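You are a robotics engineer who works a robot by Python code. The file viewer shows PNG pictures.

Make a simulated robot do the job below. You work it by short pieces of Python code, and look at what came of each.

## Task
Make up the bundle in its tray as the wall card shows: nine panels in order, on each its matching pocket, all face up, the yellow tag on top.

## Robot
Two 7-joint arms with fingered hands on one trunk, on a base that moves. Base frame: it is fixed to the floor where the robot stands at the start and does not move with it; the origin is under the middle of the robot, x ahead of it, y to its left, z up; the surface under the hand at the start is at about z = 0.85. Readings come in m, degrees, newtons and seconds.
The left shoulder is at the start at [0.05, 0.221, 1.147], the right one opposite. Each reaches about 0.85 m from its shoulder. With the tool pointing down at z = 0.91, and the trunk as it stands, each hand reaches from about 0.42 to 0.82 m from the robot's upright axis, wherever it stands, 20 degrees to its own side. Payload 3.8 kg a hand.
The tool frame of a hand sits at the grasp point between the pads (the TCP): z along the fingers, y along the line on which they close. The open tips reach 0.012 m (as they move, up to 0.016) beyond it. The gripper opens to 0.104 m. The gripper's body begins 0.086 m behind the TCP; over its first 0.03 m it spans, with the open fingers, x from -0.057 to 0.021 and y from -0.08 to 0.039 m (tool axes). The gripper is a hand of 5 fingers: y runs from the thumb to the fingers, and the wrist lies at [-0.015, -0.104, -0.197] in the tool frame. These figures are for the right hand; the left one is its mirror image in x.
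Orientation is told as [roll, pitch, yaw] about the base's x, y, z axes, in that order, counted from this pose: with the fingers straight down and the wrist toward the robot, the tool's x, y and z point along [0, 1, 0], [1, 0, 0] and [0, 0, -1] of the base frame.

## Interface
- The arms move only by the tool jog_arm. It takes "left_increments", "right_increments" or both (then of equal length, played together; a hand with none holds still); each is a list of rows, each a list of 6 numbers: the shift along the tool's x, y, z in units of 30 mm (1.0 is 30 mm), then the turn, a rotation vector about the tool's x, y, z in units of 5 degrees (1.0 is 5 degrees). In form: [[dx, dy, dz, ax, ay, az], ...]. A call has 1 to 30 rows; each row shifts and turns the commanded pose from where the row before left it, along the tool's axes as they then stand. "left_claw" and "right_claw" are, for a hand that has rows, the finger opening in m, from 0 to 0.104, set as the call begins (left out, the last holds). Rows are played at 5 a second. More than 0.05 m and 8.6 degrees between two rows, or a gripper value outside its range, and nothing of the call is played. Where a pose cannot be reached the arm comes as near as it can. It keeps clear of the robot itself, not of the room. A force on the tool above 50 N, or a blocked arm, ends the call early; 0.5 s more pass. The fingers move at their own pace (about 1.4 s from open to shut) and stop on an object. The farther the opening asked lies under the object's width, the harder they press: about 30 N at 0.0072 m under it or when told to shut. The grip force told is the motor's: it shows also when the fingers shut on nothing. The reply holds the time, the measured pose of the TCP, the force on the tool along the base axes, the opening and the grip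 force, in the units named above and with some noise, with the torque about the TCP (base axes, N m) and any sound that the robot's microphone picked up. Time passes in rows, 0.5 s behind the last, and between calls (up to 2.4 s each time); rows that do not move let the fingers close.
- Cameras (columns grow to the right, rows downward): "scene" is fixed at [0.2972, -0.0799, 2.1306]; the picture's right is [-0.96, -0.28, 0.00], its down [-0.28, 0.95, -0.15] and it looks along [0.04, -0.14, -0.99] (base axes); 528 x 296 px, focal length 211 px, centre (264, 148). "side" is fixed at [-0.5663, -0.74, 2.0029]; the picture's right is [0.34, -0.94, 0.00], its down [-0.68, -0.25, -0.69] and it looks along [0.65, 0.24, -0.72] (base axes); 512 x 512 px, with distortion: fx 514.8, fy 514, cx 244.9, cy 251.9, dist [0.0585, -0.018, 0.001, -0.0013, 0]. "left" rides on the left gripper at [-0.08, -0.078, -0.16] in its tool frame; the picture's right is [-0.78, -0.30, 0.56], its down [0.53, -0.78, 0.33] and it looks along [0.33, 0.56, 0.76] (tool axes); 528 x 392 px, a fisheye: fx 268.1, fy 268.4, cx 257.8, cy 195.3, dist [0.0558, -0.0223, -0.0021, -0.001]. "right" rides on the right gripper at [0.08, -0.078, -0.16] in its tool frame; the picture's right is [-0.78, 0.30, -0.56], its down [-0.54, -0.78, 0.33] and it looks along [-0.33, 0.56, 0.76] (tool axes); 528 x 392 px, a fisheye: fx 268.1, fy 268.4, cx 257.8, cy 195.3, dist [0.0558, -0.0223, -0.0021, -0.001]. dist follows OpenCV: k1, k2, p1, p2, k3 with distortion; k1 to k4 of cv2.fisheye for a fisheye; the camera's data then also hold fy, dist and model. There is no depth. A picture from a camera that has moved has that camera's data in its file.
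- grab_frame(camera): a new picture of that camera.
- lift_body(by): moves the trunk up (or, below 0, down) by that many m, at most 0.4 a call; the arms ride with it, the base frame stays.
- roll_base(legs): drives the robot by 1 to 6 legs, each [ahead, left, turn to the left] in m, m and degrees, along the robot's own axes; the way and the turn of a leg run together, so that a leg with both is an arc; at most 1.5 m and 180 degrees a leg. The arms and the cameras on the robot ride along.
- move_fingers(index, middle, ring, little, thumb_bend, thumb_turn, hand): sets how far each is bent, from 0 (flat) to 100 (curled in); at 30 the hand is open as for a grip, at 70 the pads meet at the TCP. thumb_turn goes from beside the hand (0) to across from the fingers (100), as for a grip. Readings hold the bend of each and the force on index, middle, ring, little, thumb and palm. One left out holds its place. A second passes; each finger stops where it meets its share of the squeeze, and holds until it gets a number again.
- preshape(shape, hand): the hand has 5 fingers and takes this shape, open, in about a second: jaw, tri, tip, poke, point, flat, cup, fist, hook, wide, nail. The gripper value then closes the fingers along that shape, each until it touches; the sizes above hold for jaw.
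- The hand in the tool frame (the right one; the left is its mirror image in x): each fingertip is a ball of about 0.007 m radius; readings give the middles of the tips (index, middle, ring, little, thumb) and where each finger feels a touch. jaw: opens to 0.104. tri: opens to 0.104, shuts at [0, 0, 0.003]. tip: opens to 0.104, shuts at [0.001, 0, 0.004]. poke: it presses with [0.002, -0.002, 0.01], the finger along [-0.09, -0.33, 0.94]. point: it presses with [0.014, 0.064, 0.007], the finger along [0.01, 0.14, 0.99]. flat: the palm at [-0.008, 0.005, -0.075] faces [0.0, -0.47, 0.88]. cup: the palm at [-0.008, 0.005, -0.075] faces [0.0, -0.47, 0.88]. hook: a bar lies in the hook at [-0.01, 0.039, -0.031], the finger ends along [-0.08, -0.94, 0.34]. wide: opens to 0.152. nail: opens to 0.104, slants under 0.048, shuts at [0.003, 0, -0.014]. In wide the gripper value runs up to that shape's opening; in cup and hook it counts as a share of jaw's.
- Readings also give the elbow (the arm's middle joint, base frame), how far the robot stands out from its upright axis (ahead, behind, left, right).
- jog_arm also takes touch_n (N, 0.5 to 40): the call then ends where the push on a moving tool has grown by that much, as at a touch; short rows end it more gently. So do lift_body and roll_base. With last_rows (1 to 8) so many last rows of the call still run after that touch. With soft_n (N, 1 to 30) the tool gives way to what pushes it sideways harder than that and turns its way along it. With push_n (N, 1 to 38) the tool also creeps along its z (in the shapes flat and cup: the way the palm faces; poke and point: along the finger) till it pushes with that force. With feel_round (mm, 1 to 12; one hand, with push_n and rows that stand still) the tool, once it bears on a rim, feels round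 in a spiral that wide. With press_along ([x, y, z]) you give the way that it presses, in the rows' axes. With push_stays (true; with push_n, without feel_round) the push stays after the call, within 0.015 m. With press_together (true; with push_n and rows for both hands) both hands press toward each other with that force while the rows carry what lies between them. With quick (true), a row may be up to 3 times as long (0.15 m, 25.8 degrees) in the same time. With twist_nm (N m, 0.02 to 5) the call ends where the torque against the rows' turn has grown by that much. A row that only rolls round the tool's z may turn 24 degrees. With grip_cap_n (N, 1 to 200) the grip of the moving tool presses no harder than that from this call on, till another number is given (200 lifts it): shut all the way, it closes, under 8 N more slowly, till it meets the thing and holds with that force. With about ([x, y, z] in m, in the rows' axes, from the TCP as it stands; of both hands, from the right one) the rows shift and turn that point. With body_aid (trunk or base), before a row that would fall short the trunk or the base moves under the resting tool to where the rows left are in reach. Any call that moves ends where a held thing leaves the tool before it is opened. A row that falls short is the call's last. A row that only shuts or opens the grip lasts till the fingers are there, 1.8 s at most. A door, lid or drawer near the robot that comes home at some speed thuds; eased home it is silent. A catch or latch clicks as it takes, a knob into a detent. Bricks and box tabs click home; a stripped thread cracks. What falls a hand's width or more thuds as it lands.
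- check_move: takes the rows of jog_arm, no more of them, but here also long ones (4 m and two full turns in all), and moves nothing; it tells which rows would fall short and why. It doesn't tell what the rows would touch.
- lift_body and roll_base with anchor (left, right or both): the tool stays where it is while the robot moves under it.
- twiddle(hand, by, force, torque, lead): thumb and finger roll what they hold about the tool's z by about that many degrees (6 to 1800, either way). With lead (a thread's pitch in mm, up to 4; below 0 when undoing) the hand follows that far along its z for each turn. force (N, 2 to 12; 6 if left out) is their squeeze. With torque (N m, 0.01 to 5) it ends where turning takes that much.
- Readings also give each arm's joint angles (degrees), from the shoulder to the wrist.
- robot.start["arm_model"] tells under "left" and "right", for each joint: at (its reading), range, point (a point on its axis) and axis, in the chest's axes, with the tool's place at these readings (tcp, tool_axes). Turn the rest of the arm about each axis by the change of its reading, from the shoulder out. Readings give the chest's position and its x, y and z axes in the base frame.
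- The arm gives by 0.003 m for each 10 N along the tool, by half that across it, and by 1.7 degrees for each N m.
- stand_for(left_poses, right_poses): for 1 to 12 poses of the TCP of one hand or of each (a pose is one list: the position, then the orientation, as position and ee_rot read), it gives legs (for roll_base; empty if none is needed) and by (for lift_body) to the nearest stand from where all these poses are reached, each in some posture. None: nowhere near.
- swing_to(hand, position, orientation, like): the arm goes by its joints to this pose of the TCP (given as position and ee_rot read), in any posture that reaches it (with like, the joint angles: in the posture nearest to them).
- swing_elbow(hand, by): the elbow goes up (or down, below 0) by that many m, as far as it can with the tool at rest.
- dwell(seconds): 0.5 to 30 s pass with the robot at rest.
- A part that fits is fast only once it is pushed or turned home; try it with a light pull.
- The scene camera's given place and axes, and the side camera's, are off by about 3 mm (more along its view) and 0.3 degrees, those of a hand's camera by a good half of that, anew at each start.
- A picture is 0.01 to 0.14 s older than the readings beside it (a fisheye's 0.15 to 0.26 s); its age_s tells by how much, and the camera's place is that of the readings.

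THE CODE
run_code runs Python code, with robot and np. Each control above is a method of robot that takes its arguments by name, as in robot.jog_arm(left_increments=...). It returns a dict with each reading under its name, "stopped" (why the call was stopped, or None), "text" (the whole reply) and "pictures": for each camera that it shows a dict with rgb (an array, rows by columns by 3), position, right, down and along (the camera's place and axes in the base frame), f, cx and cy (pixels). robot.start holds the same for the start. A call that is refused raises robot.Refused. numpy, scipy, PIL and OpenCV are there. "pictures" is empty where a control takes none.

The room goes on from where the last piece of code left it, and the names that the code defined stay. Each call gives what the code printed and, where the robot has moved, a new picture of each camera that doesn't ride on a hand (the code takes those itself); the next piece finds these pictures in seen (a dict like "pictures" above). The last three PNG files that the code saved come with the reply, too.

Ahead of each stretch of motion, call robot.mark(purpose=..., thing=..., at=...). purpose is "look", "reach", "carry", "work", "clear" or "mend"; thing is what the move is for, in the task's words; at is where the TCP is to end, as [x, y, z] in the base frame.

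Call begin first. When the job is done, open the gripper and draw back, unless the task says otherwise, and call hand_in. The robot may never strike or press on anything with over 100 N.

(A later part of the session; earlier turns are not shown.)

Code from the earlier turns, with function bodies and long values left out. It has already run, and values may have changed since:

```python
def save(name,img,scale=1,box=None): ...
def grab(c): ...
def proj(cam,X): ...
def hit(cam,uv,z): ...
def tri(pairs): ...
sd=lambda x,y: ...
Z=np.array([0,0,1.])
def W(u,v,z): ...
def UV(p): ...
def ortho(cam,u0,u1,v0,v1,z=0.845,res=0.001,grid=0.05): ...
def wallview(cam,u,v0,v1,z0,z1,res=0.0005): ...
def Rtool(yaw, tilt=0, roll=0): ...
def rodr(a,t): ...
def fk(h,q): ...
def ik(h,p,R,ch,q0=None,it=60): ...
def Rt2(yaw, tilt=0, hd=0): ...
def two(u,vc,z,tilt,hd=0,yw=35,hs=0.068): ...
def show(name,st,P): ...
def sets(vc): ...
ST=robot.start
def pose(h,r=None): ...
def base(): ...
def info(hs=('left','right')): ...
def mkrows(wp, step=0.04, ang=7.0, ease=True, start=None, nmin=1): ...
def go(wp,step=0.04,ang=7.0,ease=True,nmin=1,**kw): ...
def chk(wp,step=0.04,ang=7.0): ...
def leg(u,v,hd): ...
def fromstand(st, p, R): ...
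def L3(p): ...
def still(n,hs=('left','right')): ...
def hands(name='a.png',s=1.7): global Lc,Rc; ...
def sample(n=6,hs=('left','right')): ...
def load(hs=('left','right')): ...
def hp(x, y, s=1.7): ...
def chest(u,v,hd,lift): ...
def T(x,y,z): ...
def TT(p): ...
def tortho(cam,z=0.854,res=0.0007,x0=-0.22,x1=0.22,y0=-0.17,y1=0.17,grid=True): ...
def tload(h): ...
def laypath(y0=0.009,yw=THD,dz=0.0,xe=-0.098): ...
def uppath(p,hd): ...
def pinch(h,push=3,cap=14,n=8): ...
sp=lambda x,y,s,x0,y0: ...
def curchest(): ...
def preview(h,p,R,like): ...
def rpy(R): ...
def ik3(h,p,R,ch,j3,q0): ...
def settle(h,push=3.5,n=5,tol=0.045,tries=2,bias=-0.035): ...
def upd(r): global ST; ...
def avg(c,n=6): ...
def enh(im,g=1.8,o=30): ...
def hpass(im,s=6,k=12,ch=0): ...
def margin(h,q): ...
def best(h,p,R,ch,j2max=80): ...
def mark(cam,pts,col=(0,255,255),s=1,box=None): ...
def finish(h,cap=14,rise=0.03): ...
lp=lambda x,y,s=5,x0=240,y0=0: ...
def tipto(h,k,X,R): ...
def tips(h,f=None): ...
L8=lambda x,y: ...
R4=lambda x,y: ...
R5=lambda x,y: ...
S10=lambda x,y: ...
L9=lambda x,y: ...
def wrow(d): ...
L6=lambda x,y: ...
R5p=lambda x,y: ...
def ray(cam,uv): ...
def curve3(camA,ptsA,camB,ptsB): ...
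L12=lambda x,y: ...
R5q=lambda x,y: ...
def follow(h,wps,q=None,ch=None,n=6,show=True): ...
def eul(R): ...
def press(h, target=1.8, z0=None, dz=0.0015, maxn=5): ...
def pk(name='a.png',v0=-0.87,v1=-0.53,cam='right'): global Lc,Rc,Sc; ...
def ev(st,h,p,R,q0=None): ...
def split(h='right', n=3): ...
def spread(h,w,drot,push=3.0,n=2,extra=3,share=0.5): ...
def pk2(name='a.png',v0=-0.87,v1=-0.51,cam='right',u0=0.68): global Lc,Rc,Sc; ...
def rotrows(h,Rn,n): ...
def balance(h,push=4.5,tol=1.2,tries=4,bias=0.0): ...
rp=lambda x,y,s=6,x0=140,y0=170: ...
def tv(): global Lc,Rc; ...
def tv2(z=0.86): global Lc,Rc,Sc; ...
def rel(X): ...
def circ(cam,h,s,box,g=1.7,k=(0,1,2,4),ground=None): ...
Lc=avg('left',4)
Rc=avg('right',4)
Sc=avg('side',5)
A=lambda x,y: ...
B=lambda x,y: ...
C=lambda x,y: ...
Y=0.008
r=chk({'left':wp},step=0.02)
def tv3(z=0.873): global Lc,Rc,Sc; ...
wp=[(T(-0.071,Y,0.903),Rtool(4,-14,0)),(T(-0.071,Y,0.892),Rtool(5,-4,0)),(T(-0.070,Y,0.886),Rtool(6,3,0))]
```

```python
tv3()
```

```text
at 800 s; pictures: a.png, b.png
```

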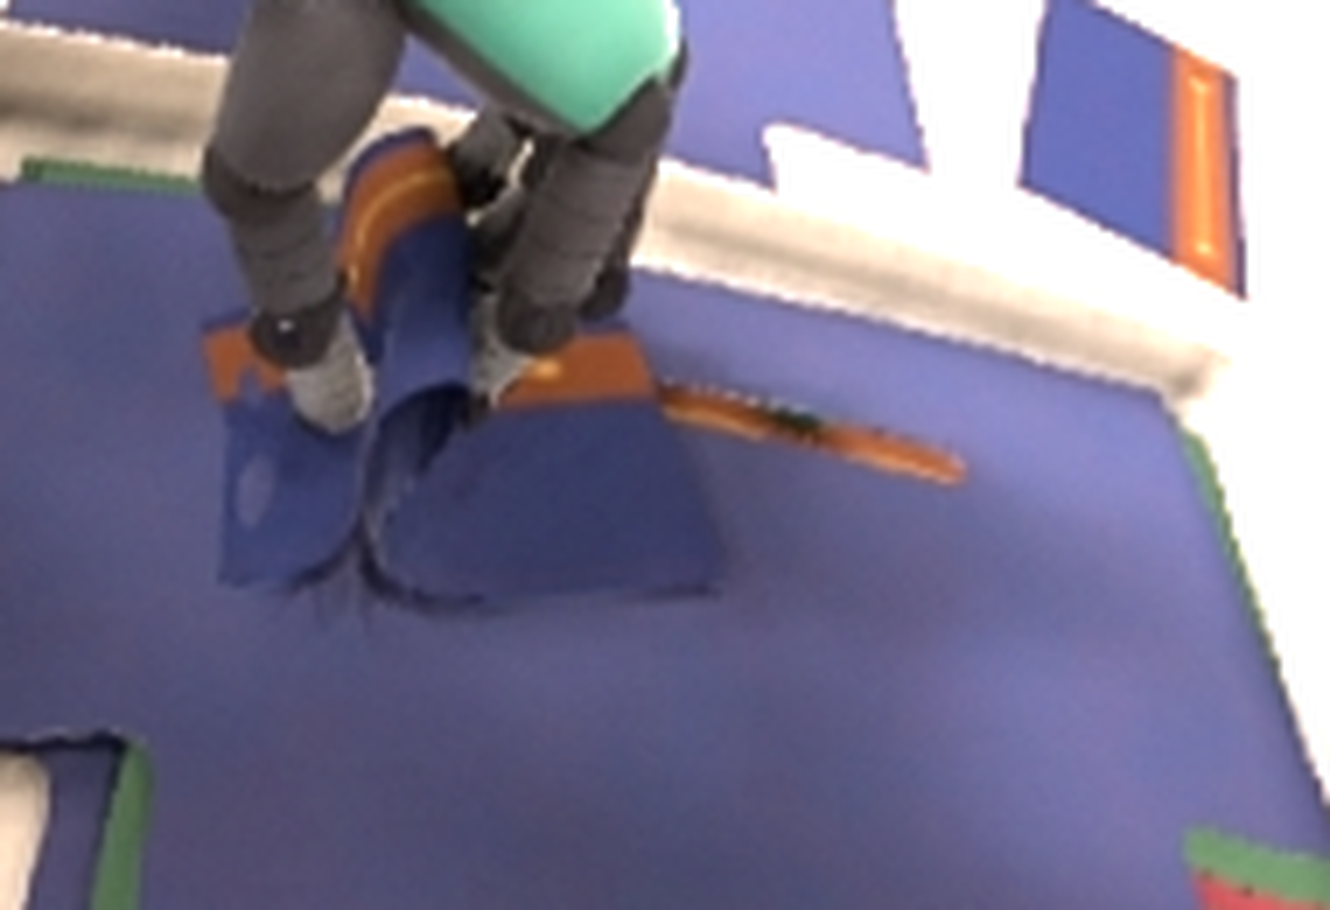

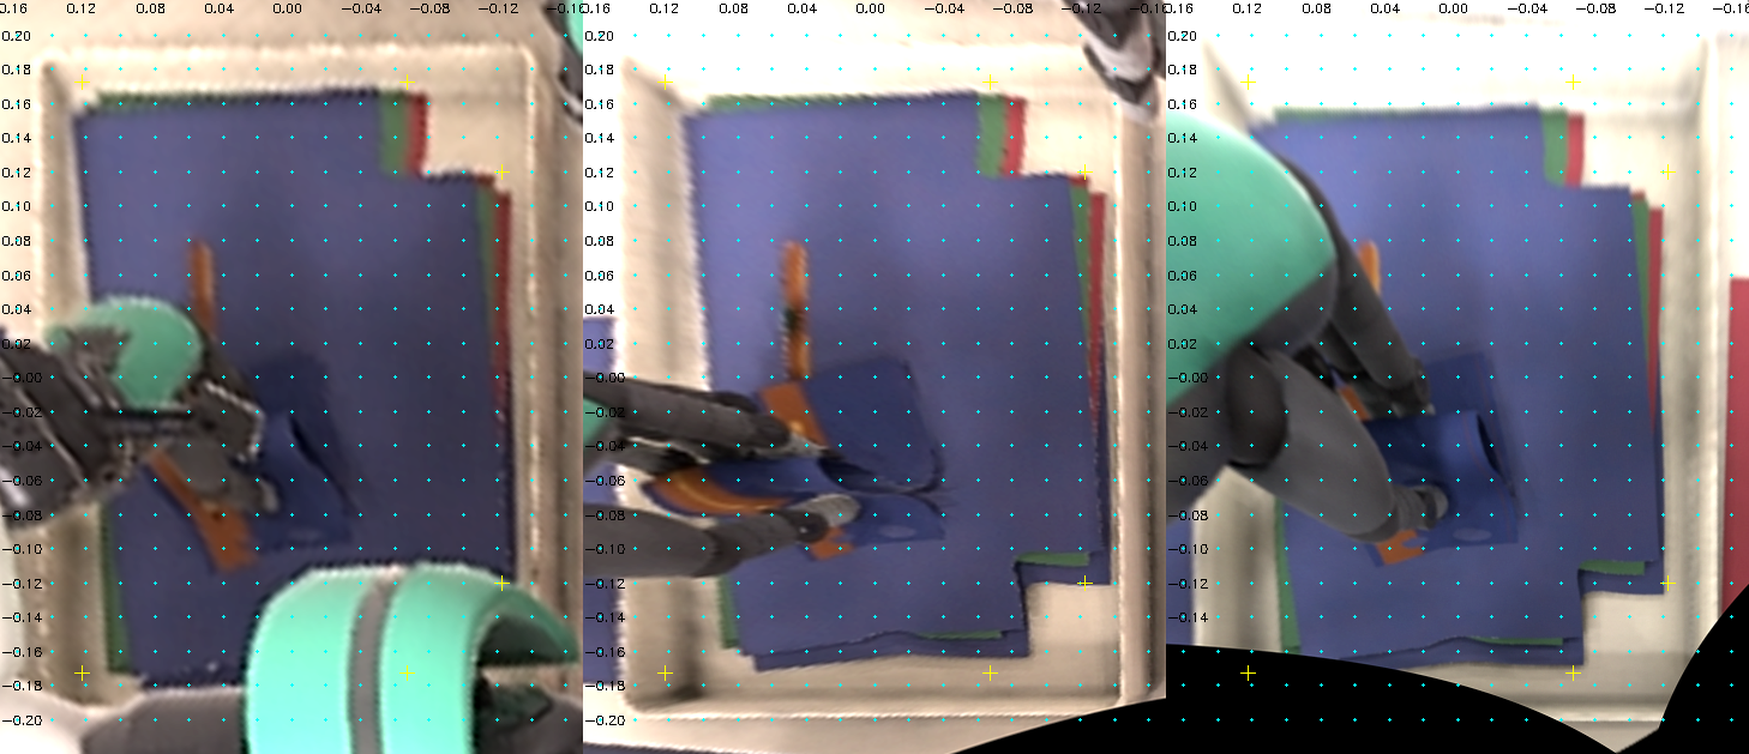

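```python
go({'left':[(T(-0.068,Y+0.001,0.879),Rtool(7.5,2,0))]},step=0.005,ease=False)
press('left',3.0,z0=0.8745);split('left')
def spreadz(h,w,share=0.5,drot=0,dz=0.0,extra=1):
    p,R=pose(h);dw=w-ST[h+'_gripper_width'];n=max(1,int(round(abs(dw)/0.0148)))
    d=R[:,1].copy();d[2]=0;d/=np.linalg.norm(d);d=R.T@(d*dw*share+dz*Z)/n/0.03
    upd(robot.jog_arm(**{h+'_increments':[[float(d[0]),float(d[1]),float(d[2]),drot/5/n,0,0]]*n+[[0]*6]*(extra+1),h+'_claw':w}))
spreadz('left',0.05,0.5,0.0);split('left');info(['left'])
```

```text
press z 0.8757 F 0.66 tx -0.007
  press z 0.8739 F 0.48 tx 0.015
  press z 0.8725 F 1.40 tx 0.002
  press z 0.8720 F 2.08 tx -0.022
  F 2.07 tx -0.022 thumb -0.32 fingers 2.39 Fuv [-0.27  0.22] w 0.0072 tips [[np.float64(0.5204), np.float64(-0.142), np.float64(0.8697)], [np.float64(0.5135), np.float64(-0.1264), np.float64(0.8716)], [np.float64(0.5055), np.float64(-0.1545), np.float64(0.871)]]
  F 1.83 tx 0.064 thumb 2.09 fingers -0.26 Fuv [0.07 0.14] w 0.0482 tips [[np.float64(0.5663), np.float64(-0.1341), np.float64(0.8694)], [np.float64(0.5615), np.float64(-0.1182), np.float64(0.8731)], [np.float64(0.509), np.float64(-0.1538), np.float64(0.8677)]]
t 807.0 base [ 0.088 -0.272  6.6  ] chest [-0.0292, -0.2869, 1.2135] [0.9597, -0.2699, -0.0788]
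left uvz [ 0.5347 -0.1494  0.8719] rot [ 0.2 -2.2  7.6] F [-0.3, 0.3, 2.9] w 0.0482 g 4.8 ff [0.1, 0.0, 0.1, 0.0, 0.0, 0.0] q [ 45  38 -64 118  16 -85  68] el [0.25 0.13 1.03]
at 807 s; pictures: scene, side
```

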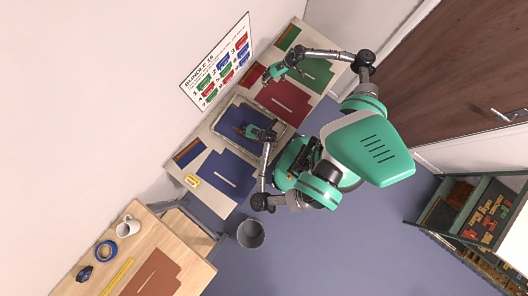

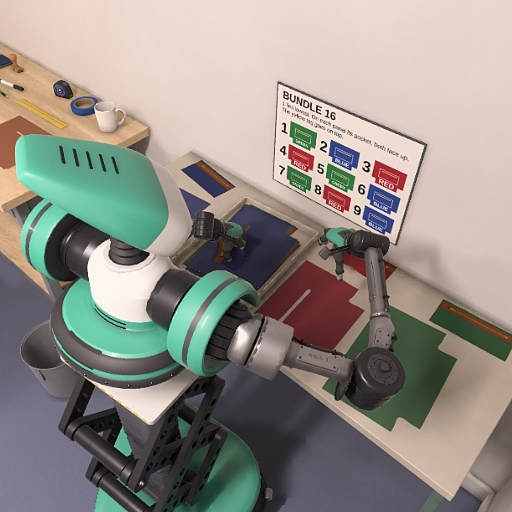

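```python
tv3()
```

```text
at 807 s; pictures: a.png, b.png
```

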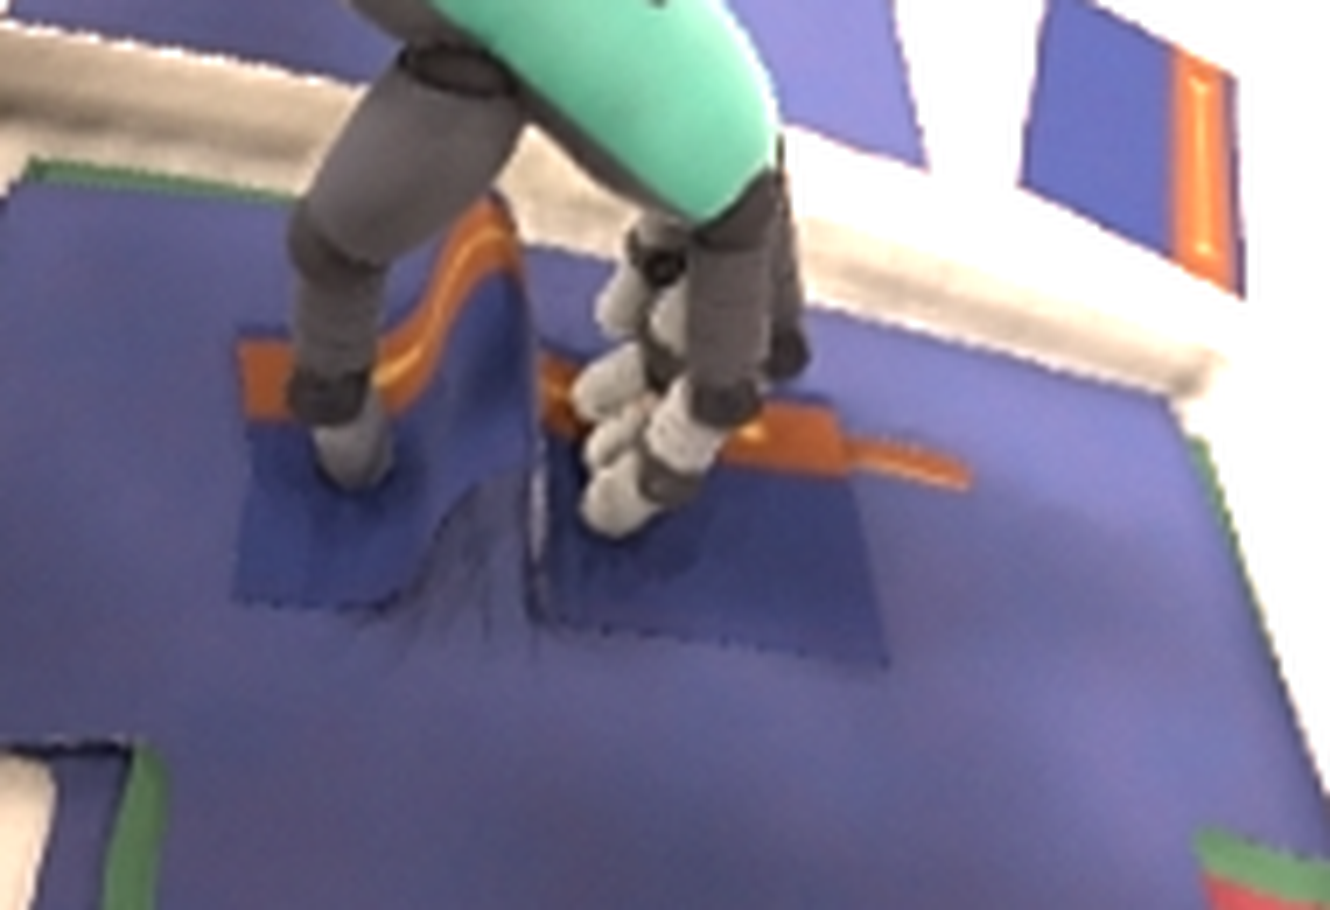

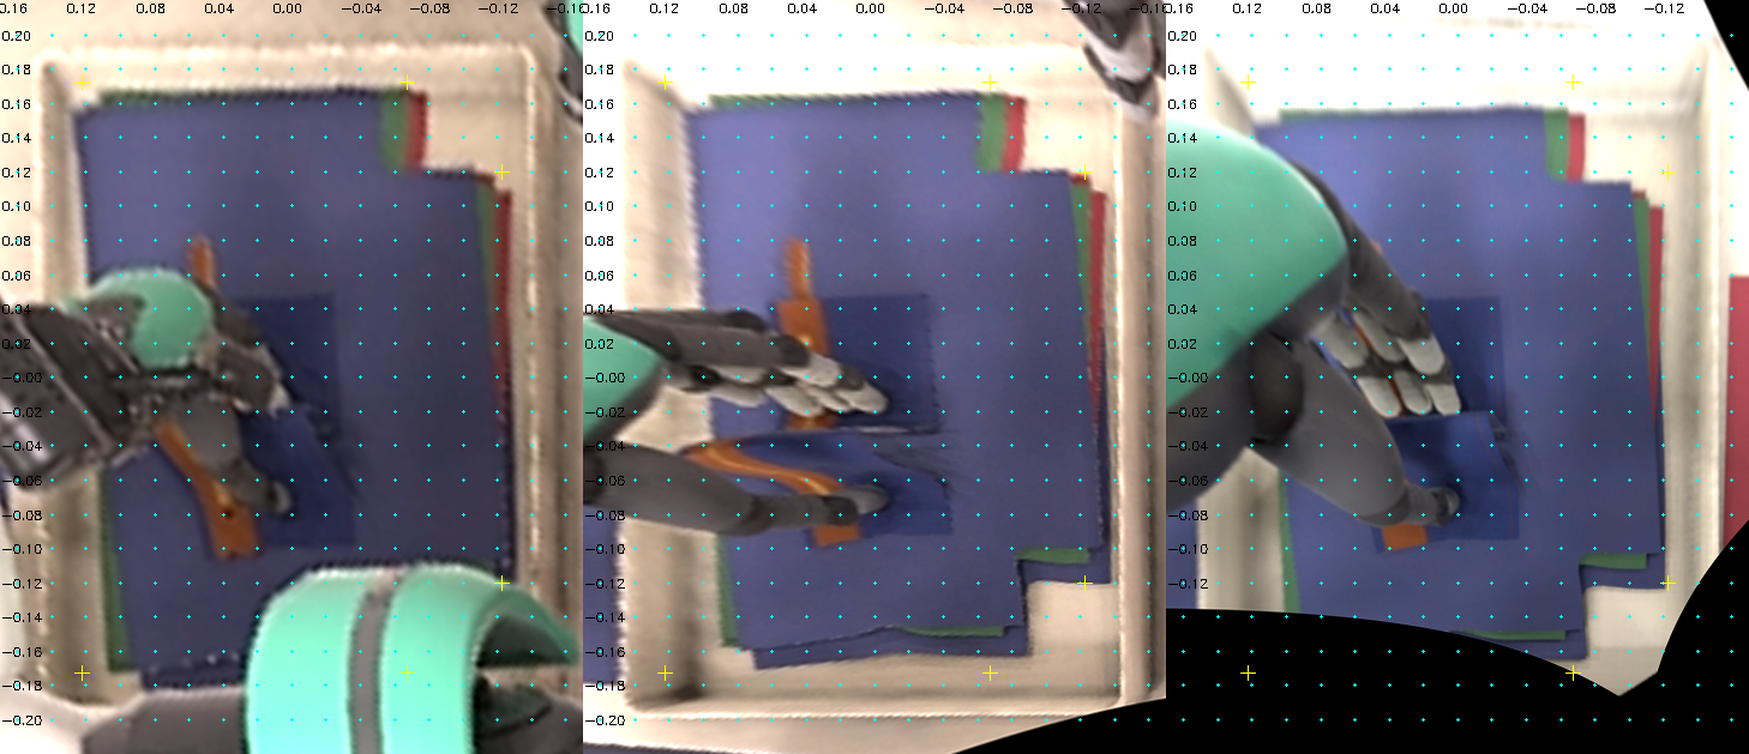

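```python
upd(robot.jog_arm(left_increments=[[0,0,0.025,0.14,0,0]]+[[0]*6]*1));split('left')
spreadz('left',0.104,0.5,0.35,-0.0008);split('left');info(['left'])
```

```text
F 3.30 tx 0.015 thumb 2.06 fingers 1.24 Fuv [-0.21  0.24] w 0.043 tips [[np.float64(0.564), np.float64(-0.1364), np.float64(0.8696)], [np.float64(0.5568), np.float64(-0.121), np.float64(0.8727)], [np.float64(0.5106), np.float64(-0.1549), np.float64(0.8689)]]
  F 1.33 tx -0.044 thumb 0.33 fingers 1.00 Fuv [-0.39  0.05] w 0.0945 tips [[np.float64(0.6254), np.float64(-0.1273), np.float64(0.8695)], [np.float64(0.619), np.float64(-0.1128), np.float64(0.8718)], [np.float64(0.5054), np.float64(-0.1547), np.float64(0.8691)]]
t 809.5 base [ 0.088 -0.272  6.6  ] chest [-0.0289, -0.287, 1.2135] [0.9596, -0.2699, -0.0791]
left uvz [ 0.5644 -0.1468  0.8715] rot [ 0.1 -1.2  7.5] F [0.4, -0.3, 2.6] w 0.0945 g 0.1 ff [0.0, 0.0, 0.0, 0.0, 0.0, 0.0] q [ 47  36 -63 112  19 -82  64] el [0.26 0.11 1.03]
at 810 s; pictures: scene, side
```

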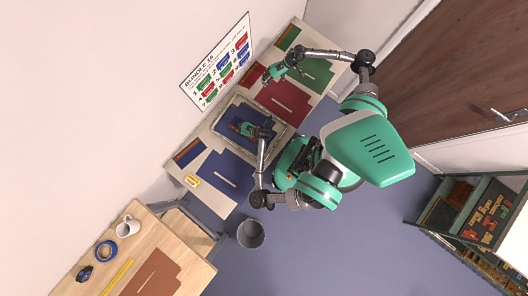

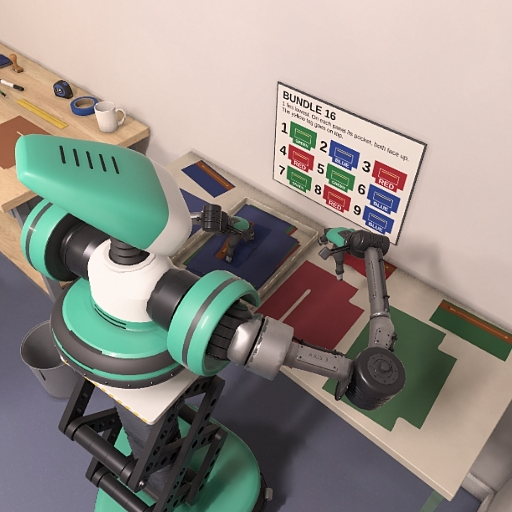

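```python
tv3()
Tc=avg('scene',6)
save('c.png',np.hstack([enh(ortho(c,0.32,0.85,-0.95,-0.30,0.853,0.0009,0.05),1.3,0) for c in (Sc,Tc)]))
```

```text
at 816 s; pictures: a.png, b.png, c.png
```

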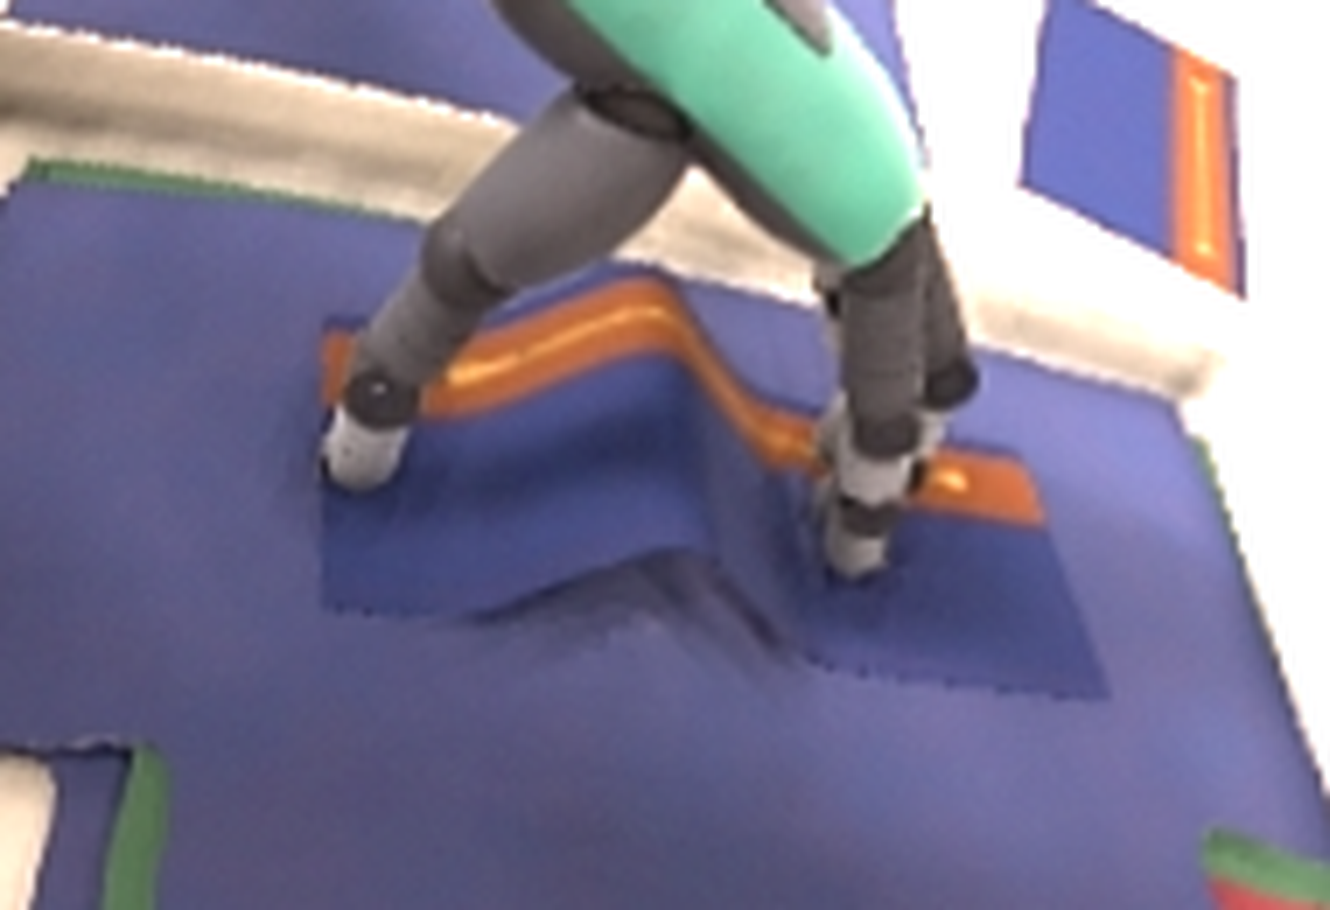

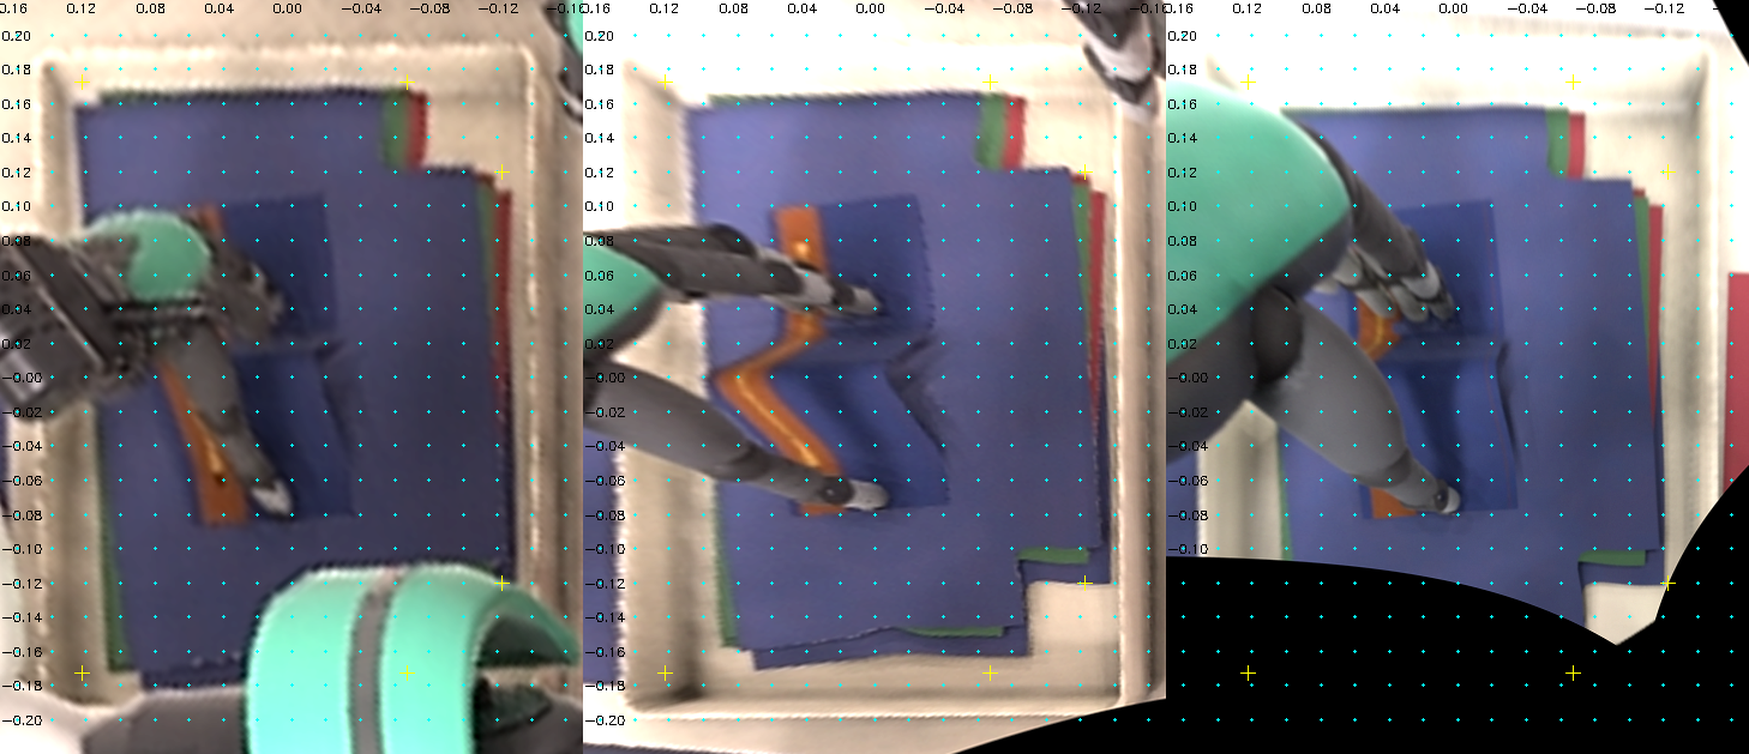

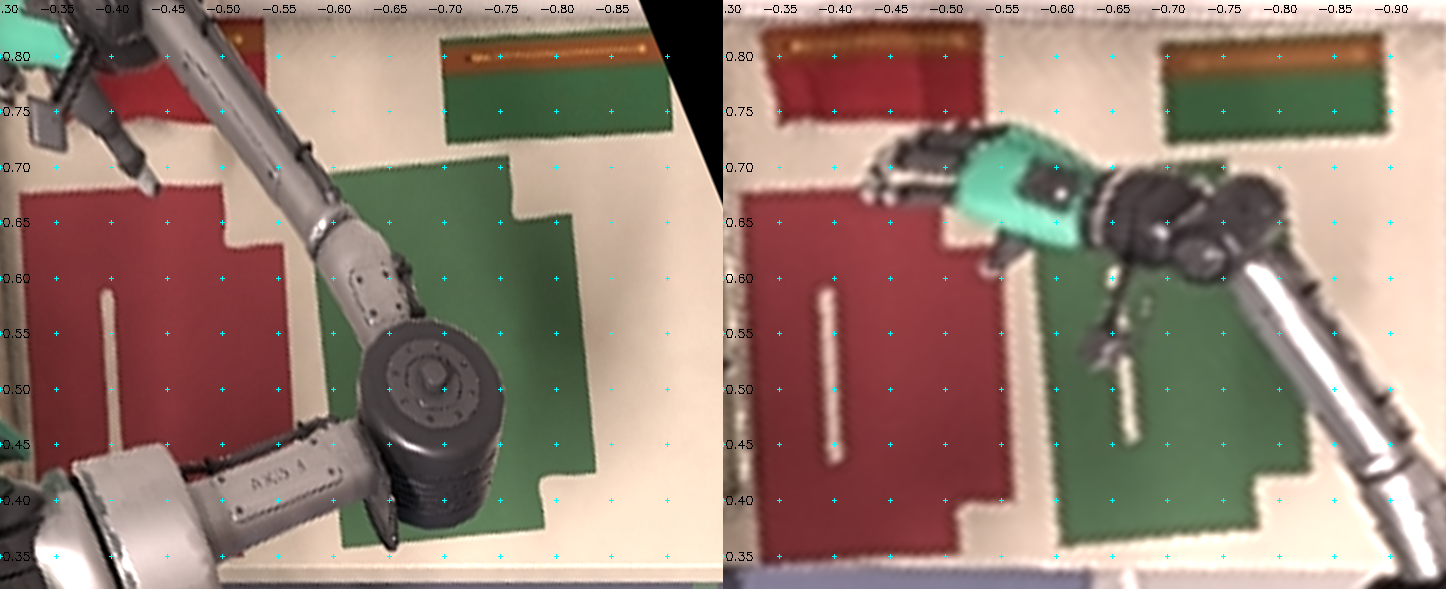

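```python
hd=5.2
pp=W(0.443,-0.7005,0.8645)
pvl=W(0.571,0.129,0.989);Rvl=Rtool(-54,8,0)
robot.mark(purpose='reach',thing='green panel 7',at=[float(x) for x in pp])
p,R=pose('left')
wp={'left':[(p+0.05*Z,R),(W(0.567,-0.04,0.98),Rtool(-20,5,0)),(W(0.57,0.09,0.989),Rtool(-47,8,0)),(pvl,Rvl)],
    'right':[(W(0.585,-0.49,0.985),Rtool(50,7,0)),(W(0.51,-0.62,0.95),Rtool(25,4,0)),(pp+0.035*Z,Rtool(hd+1,0.7,0)),(pp+0.008*Z,Rtool(hd,0.5,0))]}
r=chk(wp)
if r['text'].count('every row is in reach')>=1 and 'short' not in r['text']:
    go(wp,right_claw=0.088);info();print(tips('right'))
```

```text
every row is in reach
left fingertips at the last pose, as now bent (base frame): [[0.585, -0.153, 0.994], [0.601, -0.15, 0.992], [0.617, -0.146, 0.995], [0.631, -0.138, 1.015], [0.562, -0.043, 0.978]]
right fingertips at the last pose, as now bent (base frame): [[0.203, -0.828, 0.871], [0.198, -0.844, 0.87], [0.194, -0.861, 0.874], [0.184, -0.872, 0.891], [0.087, -0.799, 0.87]]
t 818.8 base [ 0.088 -0.272  6.6  ] chest [-0.029, -0.2869, 1.2137] [0.9597, -0.2699, -0.0783]
left uvz [0.5696 0.1274 0.9883] rot [ -0.1  -8.3 -53.7] F [0.1, 0.0, 0.6] w 0.0967 g 0.1 ff [0.1, 0.0, 0.0, 0.1, 0.0, 0.0] q [ 50  66 -38  82 109 -71 -57] el [0.17 0.22 1.13]
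right uvz [ 0.4425 -0.7022  0.8729] rot [ 0.  -0.4  5.4] F [-0.3, -0.1, -0.4] w 0.0877 g 0.1 ff [0.1, 0.0, 0.0, 0.1, 0.1, 0.0] q [ 53 118 -90 126  53 -14  39] el [ 0.09 -0.77  1.28]
[array([ 0.4924, -0.6914,  0.8697]), array([ 0.4952, -0.7081,  0.8697]), array([ 0.4967, -0.7253,  0.8728]), array([ 0.4963, -0.7401,  0.888 ]), array([ 0.3904, -0.707 ,  0.8697])]
at 819 s; pictures: scene, side
```

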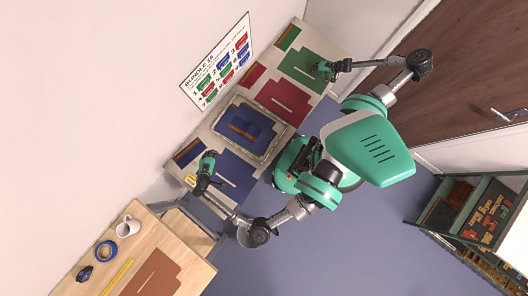

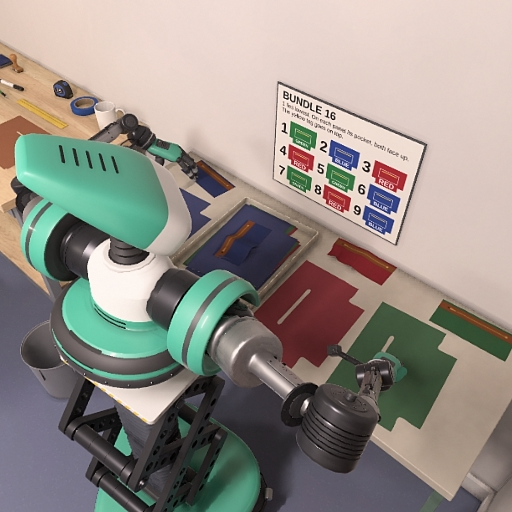

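```python
hands('a.png');Sc=avg('side',4)
save('b.png',np.hstack([enh(ortho(Rc,0.30,0.74,-0.88,-0.54,0.853,0.0007,0.05),1.6,0),enh(tortho(Lc,0.873),1.6,0),enh(tortho(Sc,0.873),1.4,0)]),1.2)
```

```text
at 823 s; pictures: a.png, b.png
```

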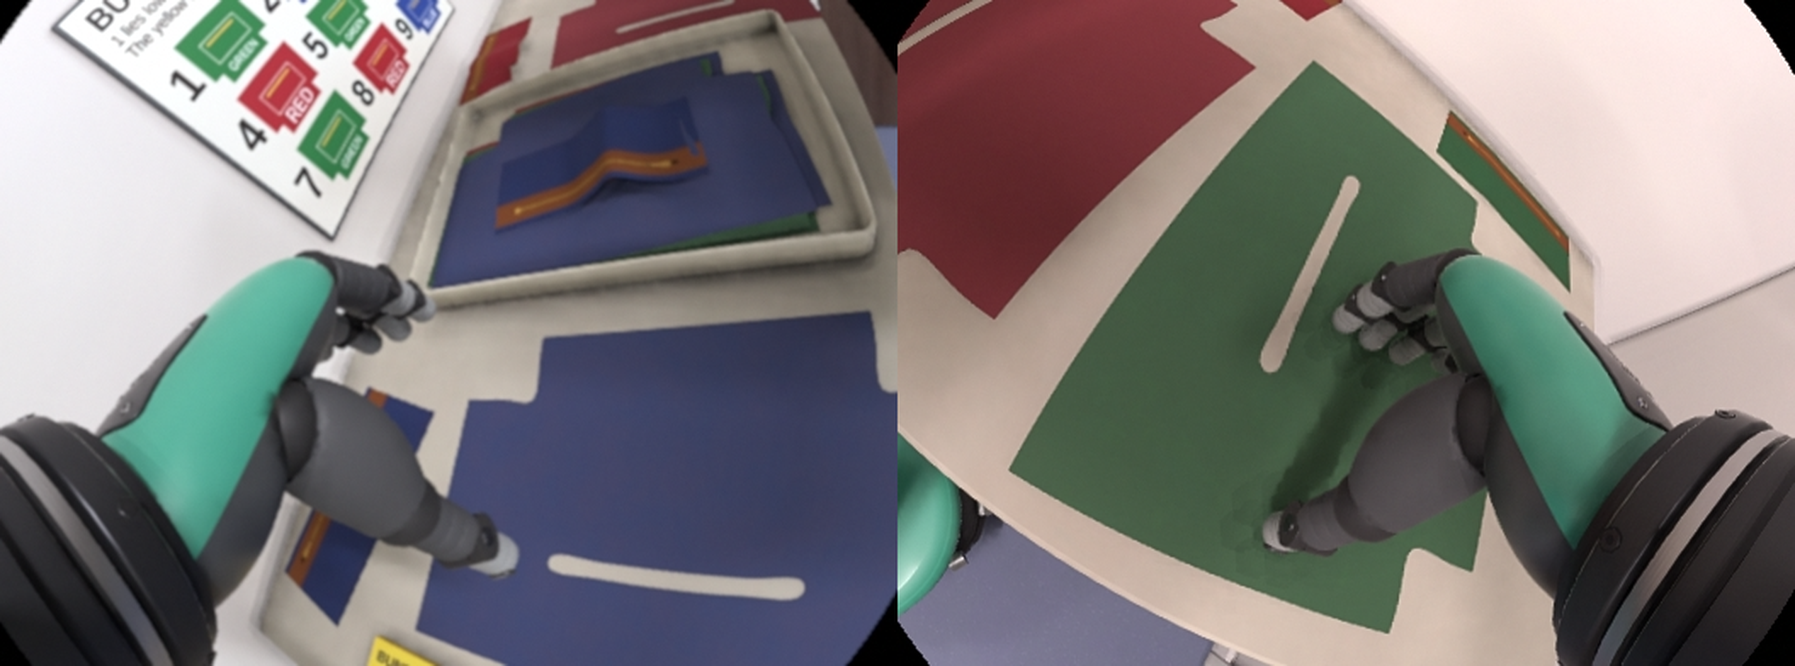

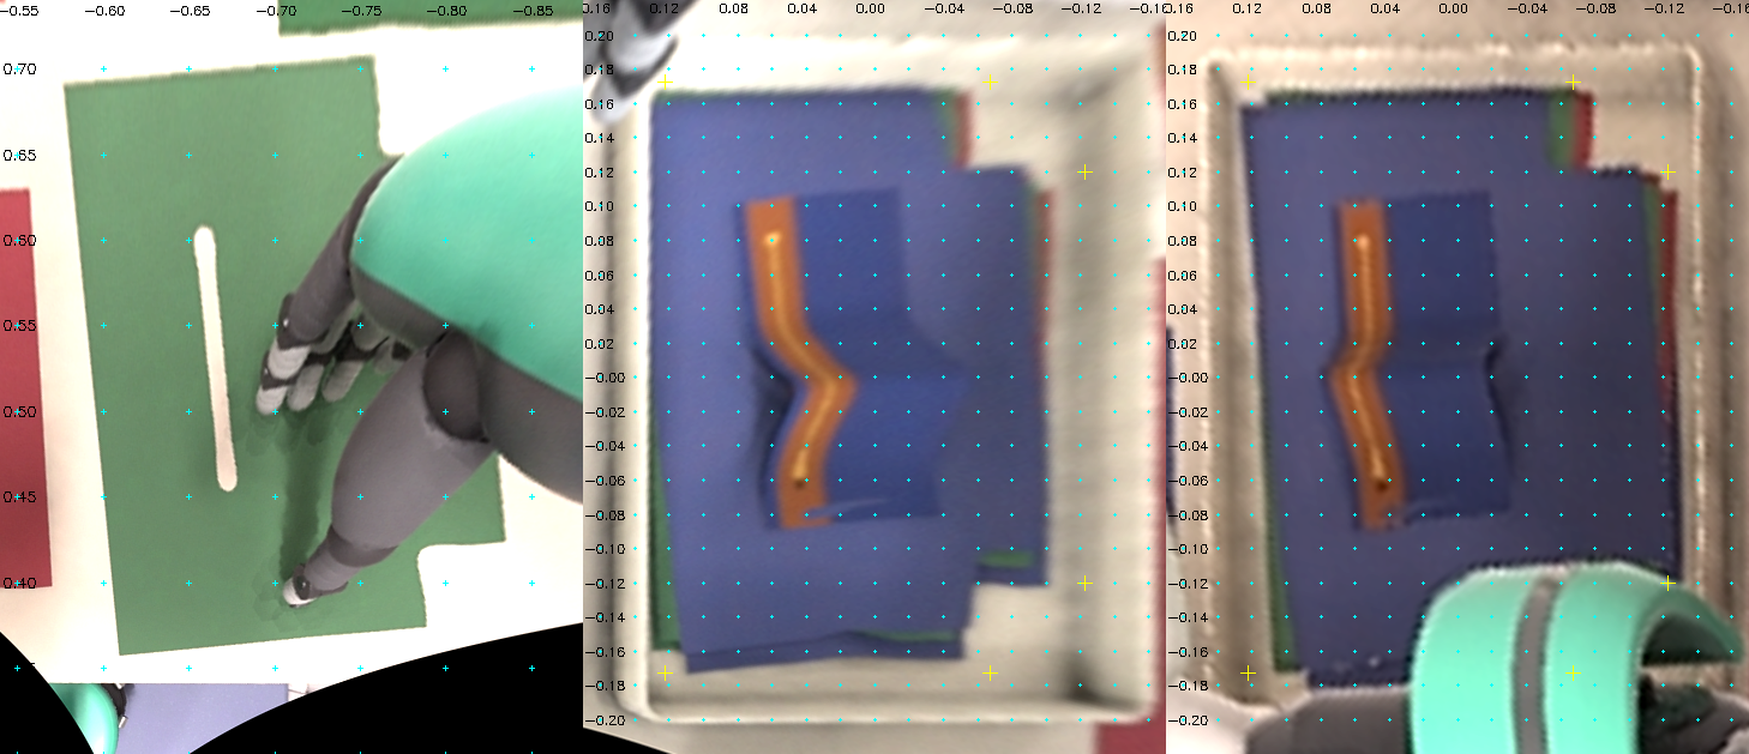

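```python
go({'right':[(W(0.443,-0.7015,0.8622),Rtool(hd,0.4,0))]},step=0.003,ease=False)
upd(robot.jog_arm(**still(4,['right']),push_n=3.5))
ok=balance('right',push=3.5,tol=1.4,tries=3,bias=-0.3);info(['right'])
if ok or ST['right_gripper_width']<0.083:
    upd(robot.jog_arm(**still(4,['right']),right_claw=0.055));split('right')
```

```text
F 2.63 tx 0.057 thumb 1.85 fingers 0.78 Fuv [ 0.04 -0.22] w 0.0878 tips [[np.float64(0.4941), np.float64(-0.7076), np.float64(0.859)], [np.float64(0.4963), np.float64(-0.7247), np.float64(0.8627)], [np.float64(0.3902), np.float64(-0.7055), np.float64(0.8596)]]
t 826.8 base [ 0.088 -0.272  6.6  ] chest [-0.0291, -0.2867, 1.2136] [0.9597, -0.2699, -0.0782]
right uvz [ 0.4423 -0.7012  0.8628] rot [-0.1 -0.4  4.9] F [1.1, -1.3, 3.0] w 0.0878 g 0.1 ff [0.1, 0.0, 0.1, 0.0, 0.1, 0.0] q [ 57 117 -94 126  48 -16  42] el [ 0.09 -0.77  1.27]
  F 3.74 tx 0.218 thumb 5.09 fingers -1.35 Fuv [-0.22 -0.14] w 0.0525 tips [[np.float64(0.4768), np.float64(-0.7096), np.float64(0.8592)], [np.float64(0.4756), np.float64(-0.7267), np.float64(0.8641)], [np.float64(0.4081), np.float64(-0.7032), np.float64(0.8602)]]
at 828 s; pictures: scene, side
```

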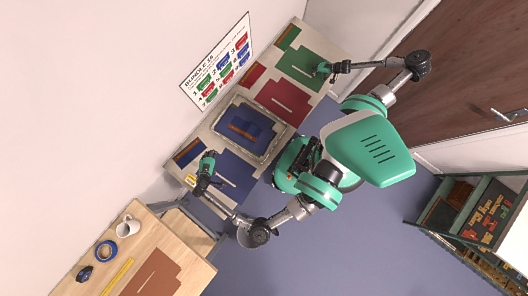

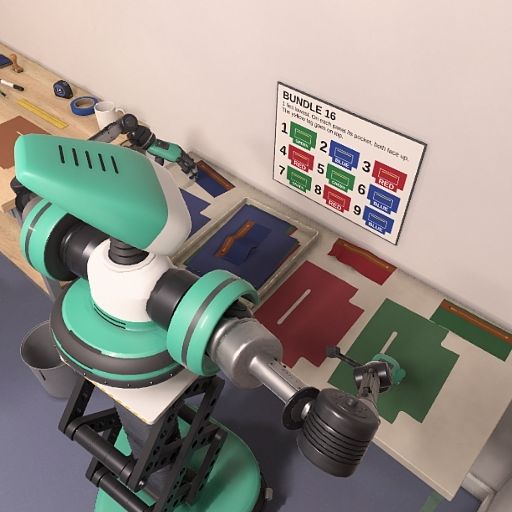

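```python
Rc=avg('right',2);save('a.png',enh(Rc['rgb'],1.6,0),2.4)
```

```text
at 830 s; pictures: a.png
```

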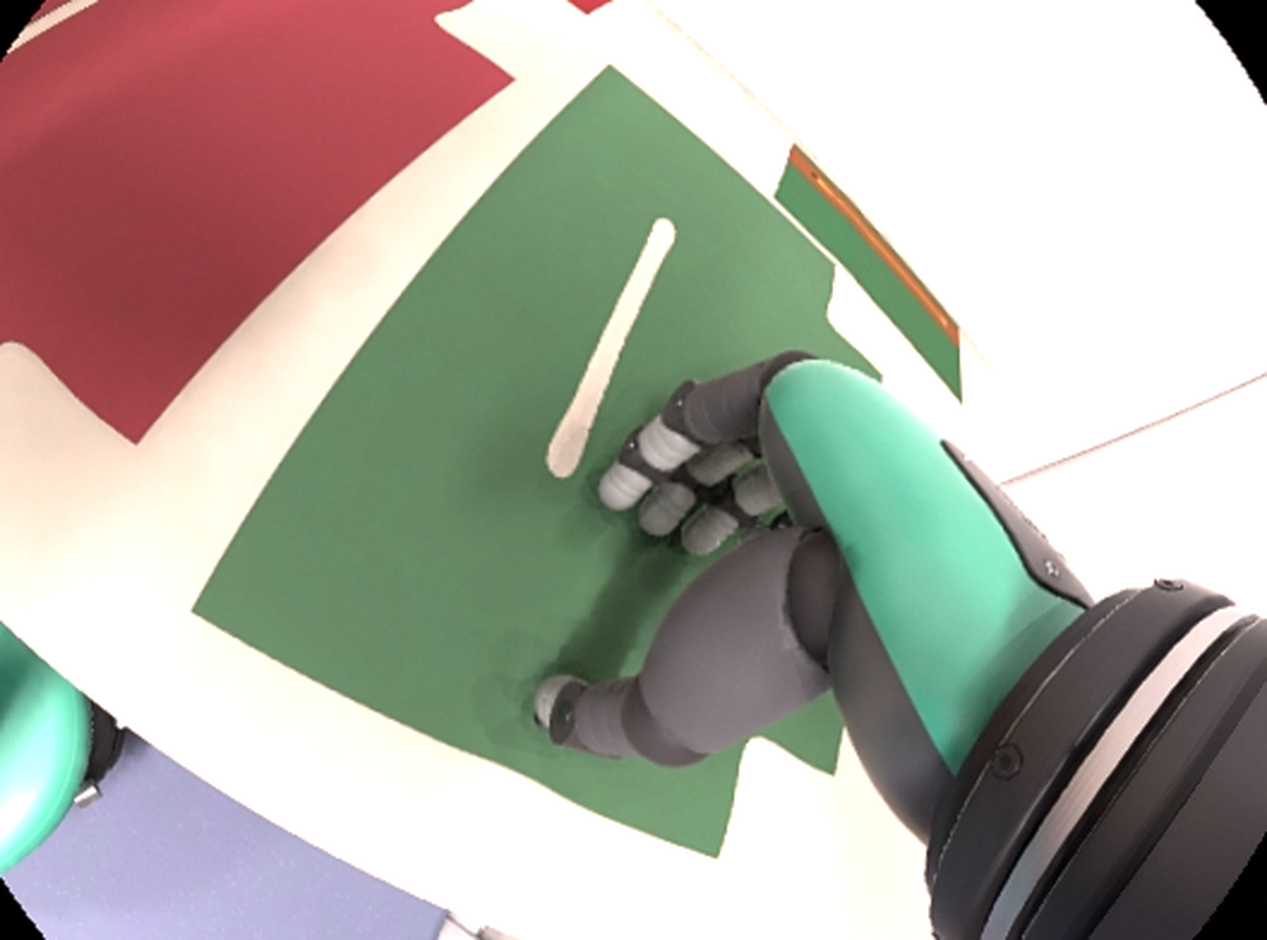

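```python
robot.mark(purpose='mend',thing='green panel 7: balance the pinch',at=[float(x) for x in pose('right')[0]])
upd(robot.jog_arm(right_increments=[[0,0,0,0,0,0]]*3+[[0,0,0.01,0.05,0,0]]+[[0]*6]*1,right_claw=0.088));split('right')
ok=balance('right',push=5.0,tol=1.2,tries=4,bias=-1.0);info(['right'])
Rc=avg('right',2);save('a.png',enh(Rc['rgb'],1.6,0),2.4)
```

```text
F 2.60 tx -0.138 thumb -0.05 fingers 2.65 Fuv [-0.06  0.95] w 0.09 tips [[np.float64(0.495), np.float64(-0.7078), np.float64(0.8597)], [np.float64(0.4957), np.float64(-0.7245), np.float64(0.863)], [np.float64(0.3916), np.float64(-0.7054), np.float64(0.8588)]]
  F 2.60 tx -0.138 thumb -0.05 fingers 2.65 Fuv [-0.06  0.95] w 0.09 tips [[np.float64(0.495), np.float64(-0.7078), np.float64(0.8597)], [np.float64(0.4957), np.float64(-0.7245), np.float64(0.863)], [np.float64(0.3916), np.float64(-0.7054), np.float64(0.8588)]]
  F 4.32 tx -0.127 thumb 0.90 fingers 3.42 Fuv [0.26 0.4 ] w 0.09 tips [[np.float64(0.4941), np.float64(-0.7076), np.float64(0.8588)], [np.float64(0.4955), np.float64(-0.7236), np.float64(0.8633)], [np.float64(0.3914), np.float64(-0.7047), np.float64(0.8583)]]
  F 5.06 tx -0.194 thumb 0.57 fingers 4.49 Fuv [ 0.07 -0.14] w 0.0901 tips [[np.float64(0.4937), np.float64(-0.707), np.float64(0.8585)], [np.float64(0.4959), np.float64(-0.7232), np.float64(0.8634)], [np.float64(0.3911), np.float64(-0.7058), np.float64(0.8583)]]
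  F 4.85 tx -0.267 thumb -0.16 fingers 5.01 Fuv [-0.4  -0.48] w 0.0862 tips [[np.float64(0.495), np.float64(-0.7067), np.float64(0.8591)], [np.float64(0.4956), np.float64(-0.7237), np.float64(0.8629)], [np.float64(0.391), np.float64(-0.7053), np.float64(0.8581)]]
  F 5.38 tx -0.025 thumb 2.45 fingers 2.93 Fuv [ 0.61 -0.44] w 0.0862 tips [[np.float64(0.4937), np.float64(-0.707), np.float64(0.8573)], [np.float64(0.4941), np.float64(-0.7238), np.float64(0.8618)], [np.float64(0.3894), np.float64(-0.7058), np.float64(0.8572)]]
t 836.7 base [ 0.088 -0.272  6.6  ] chest [-0.0281, -0.2862, 1.214] [0.9597, -0.27, -0.0781]
right uvz [ 0.441  -0.7009  0.8606] rot [-0.2 -1.3  5.3] F [0.2, -0.7, 4.5] w 0.0862 g 0.0 ff [0.0, 0.0, 0.1, 0.0, 2.3, 0.0] q [ 58 117 -95 126  46 -15  43] el [ 0.09 -0.78  1.27]
at 837 s; pictures: scene, side, a.png
```

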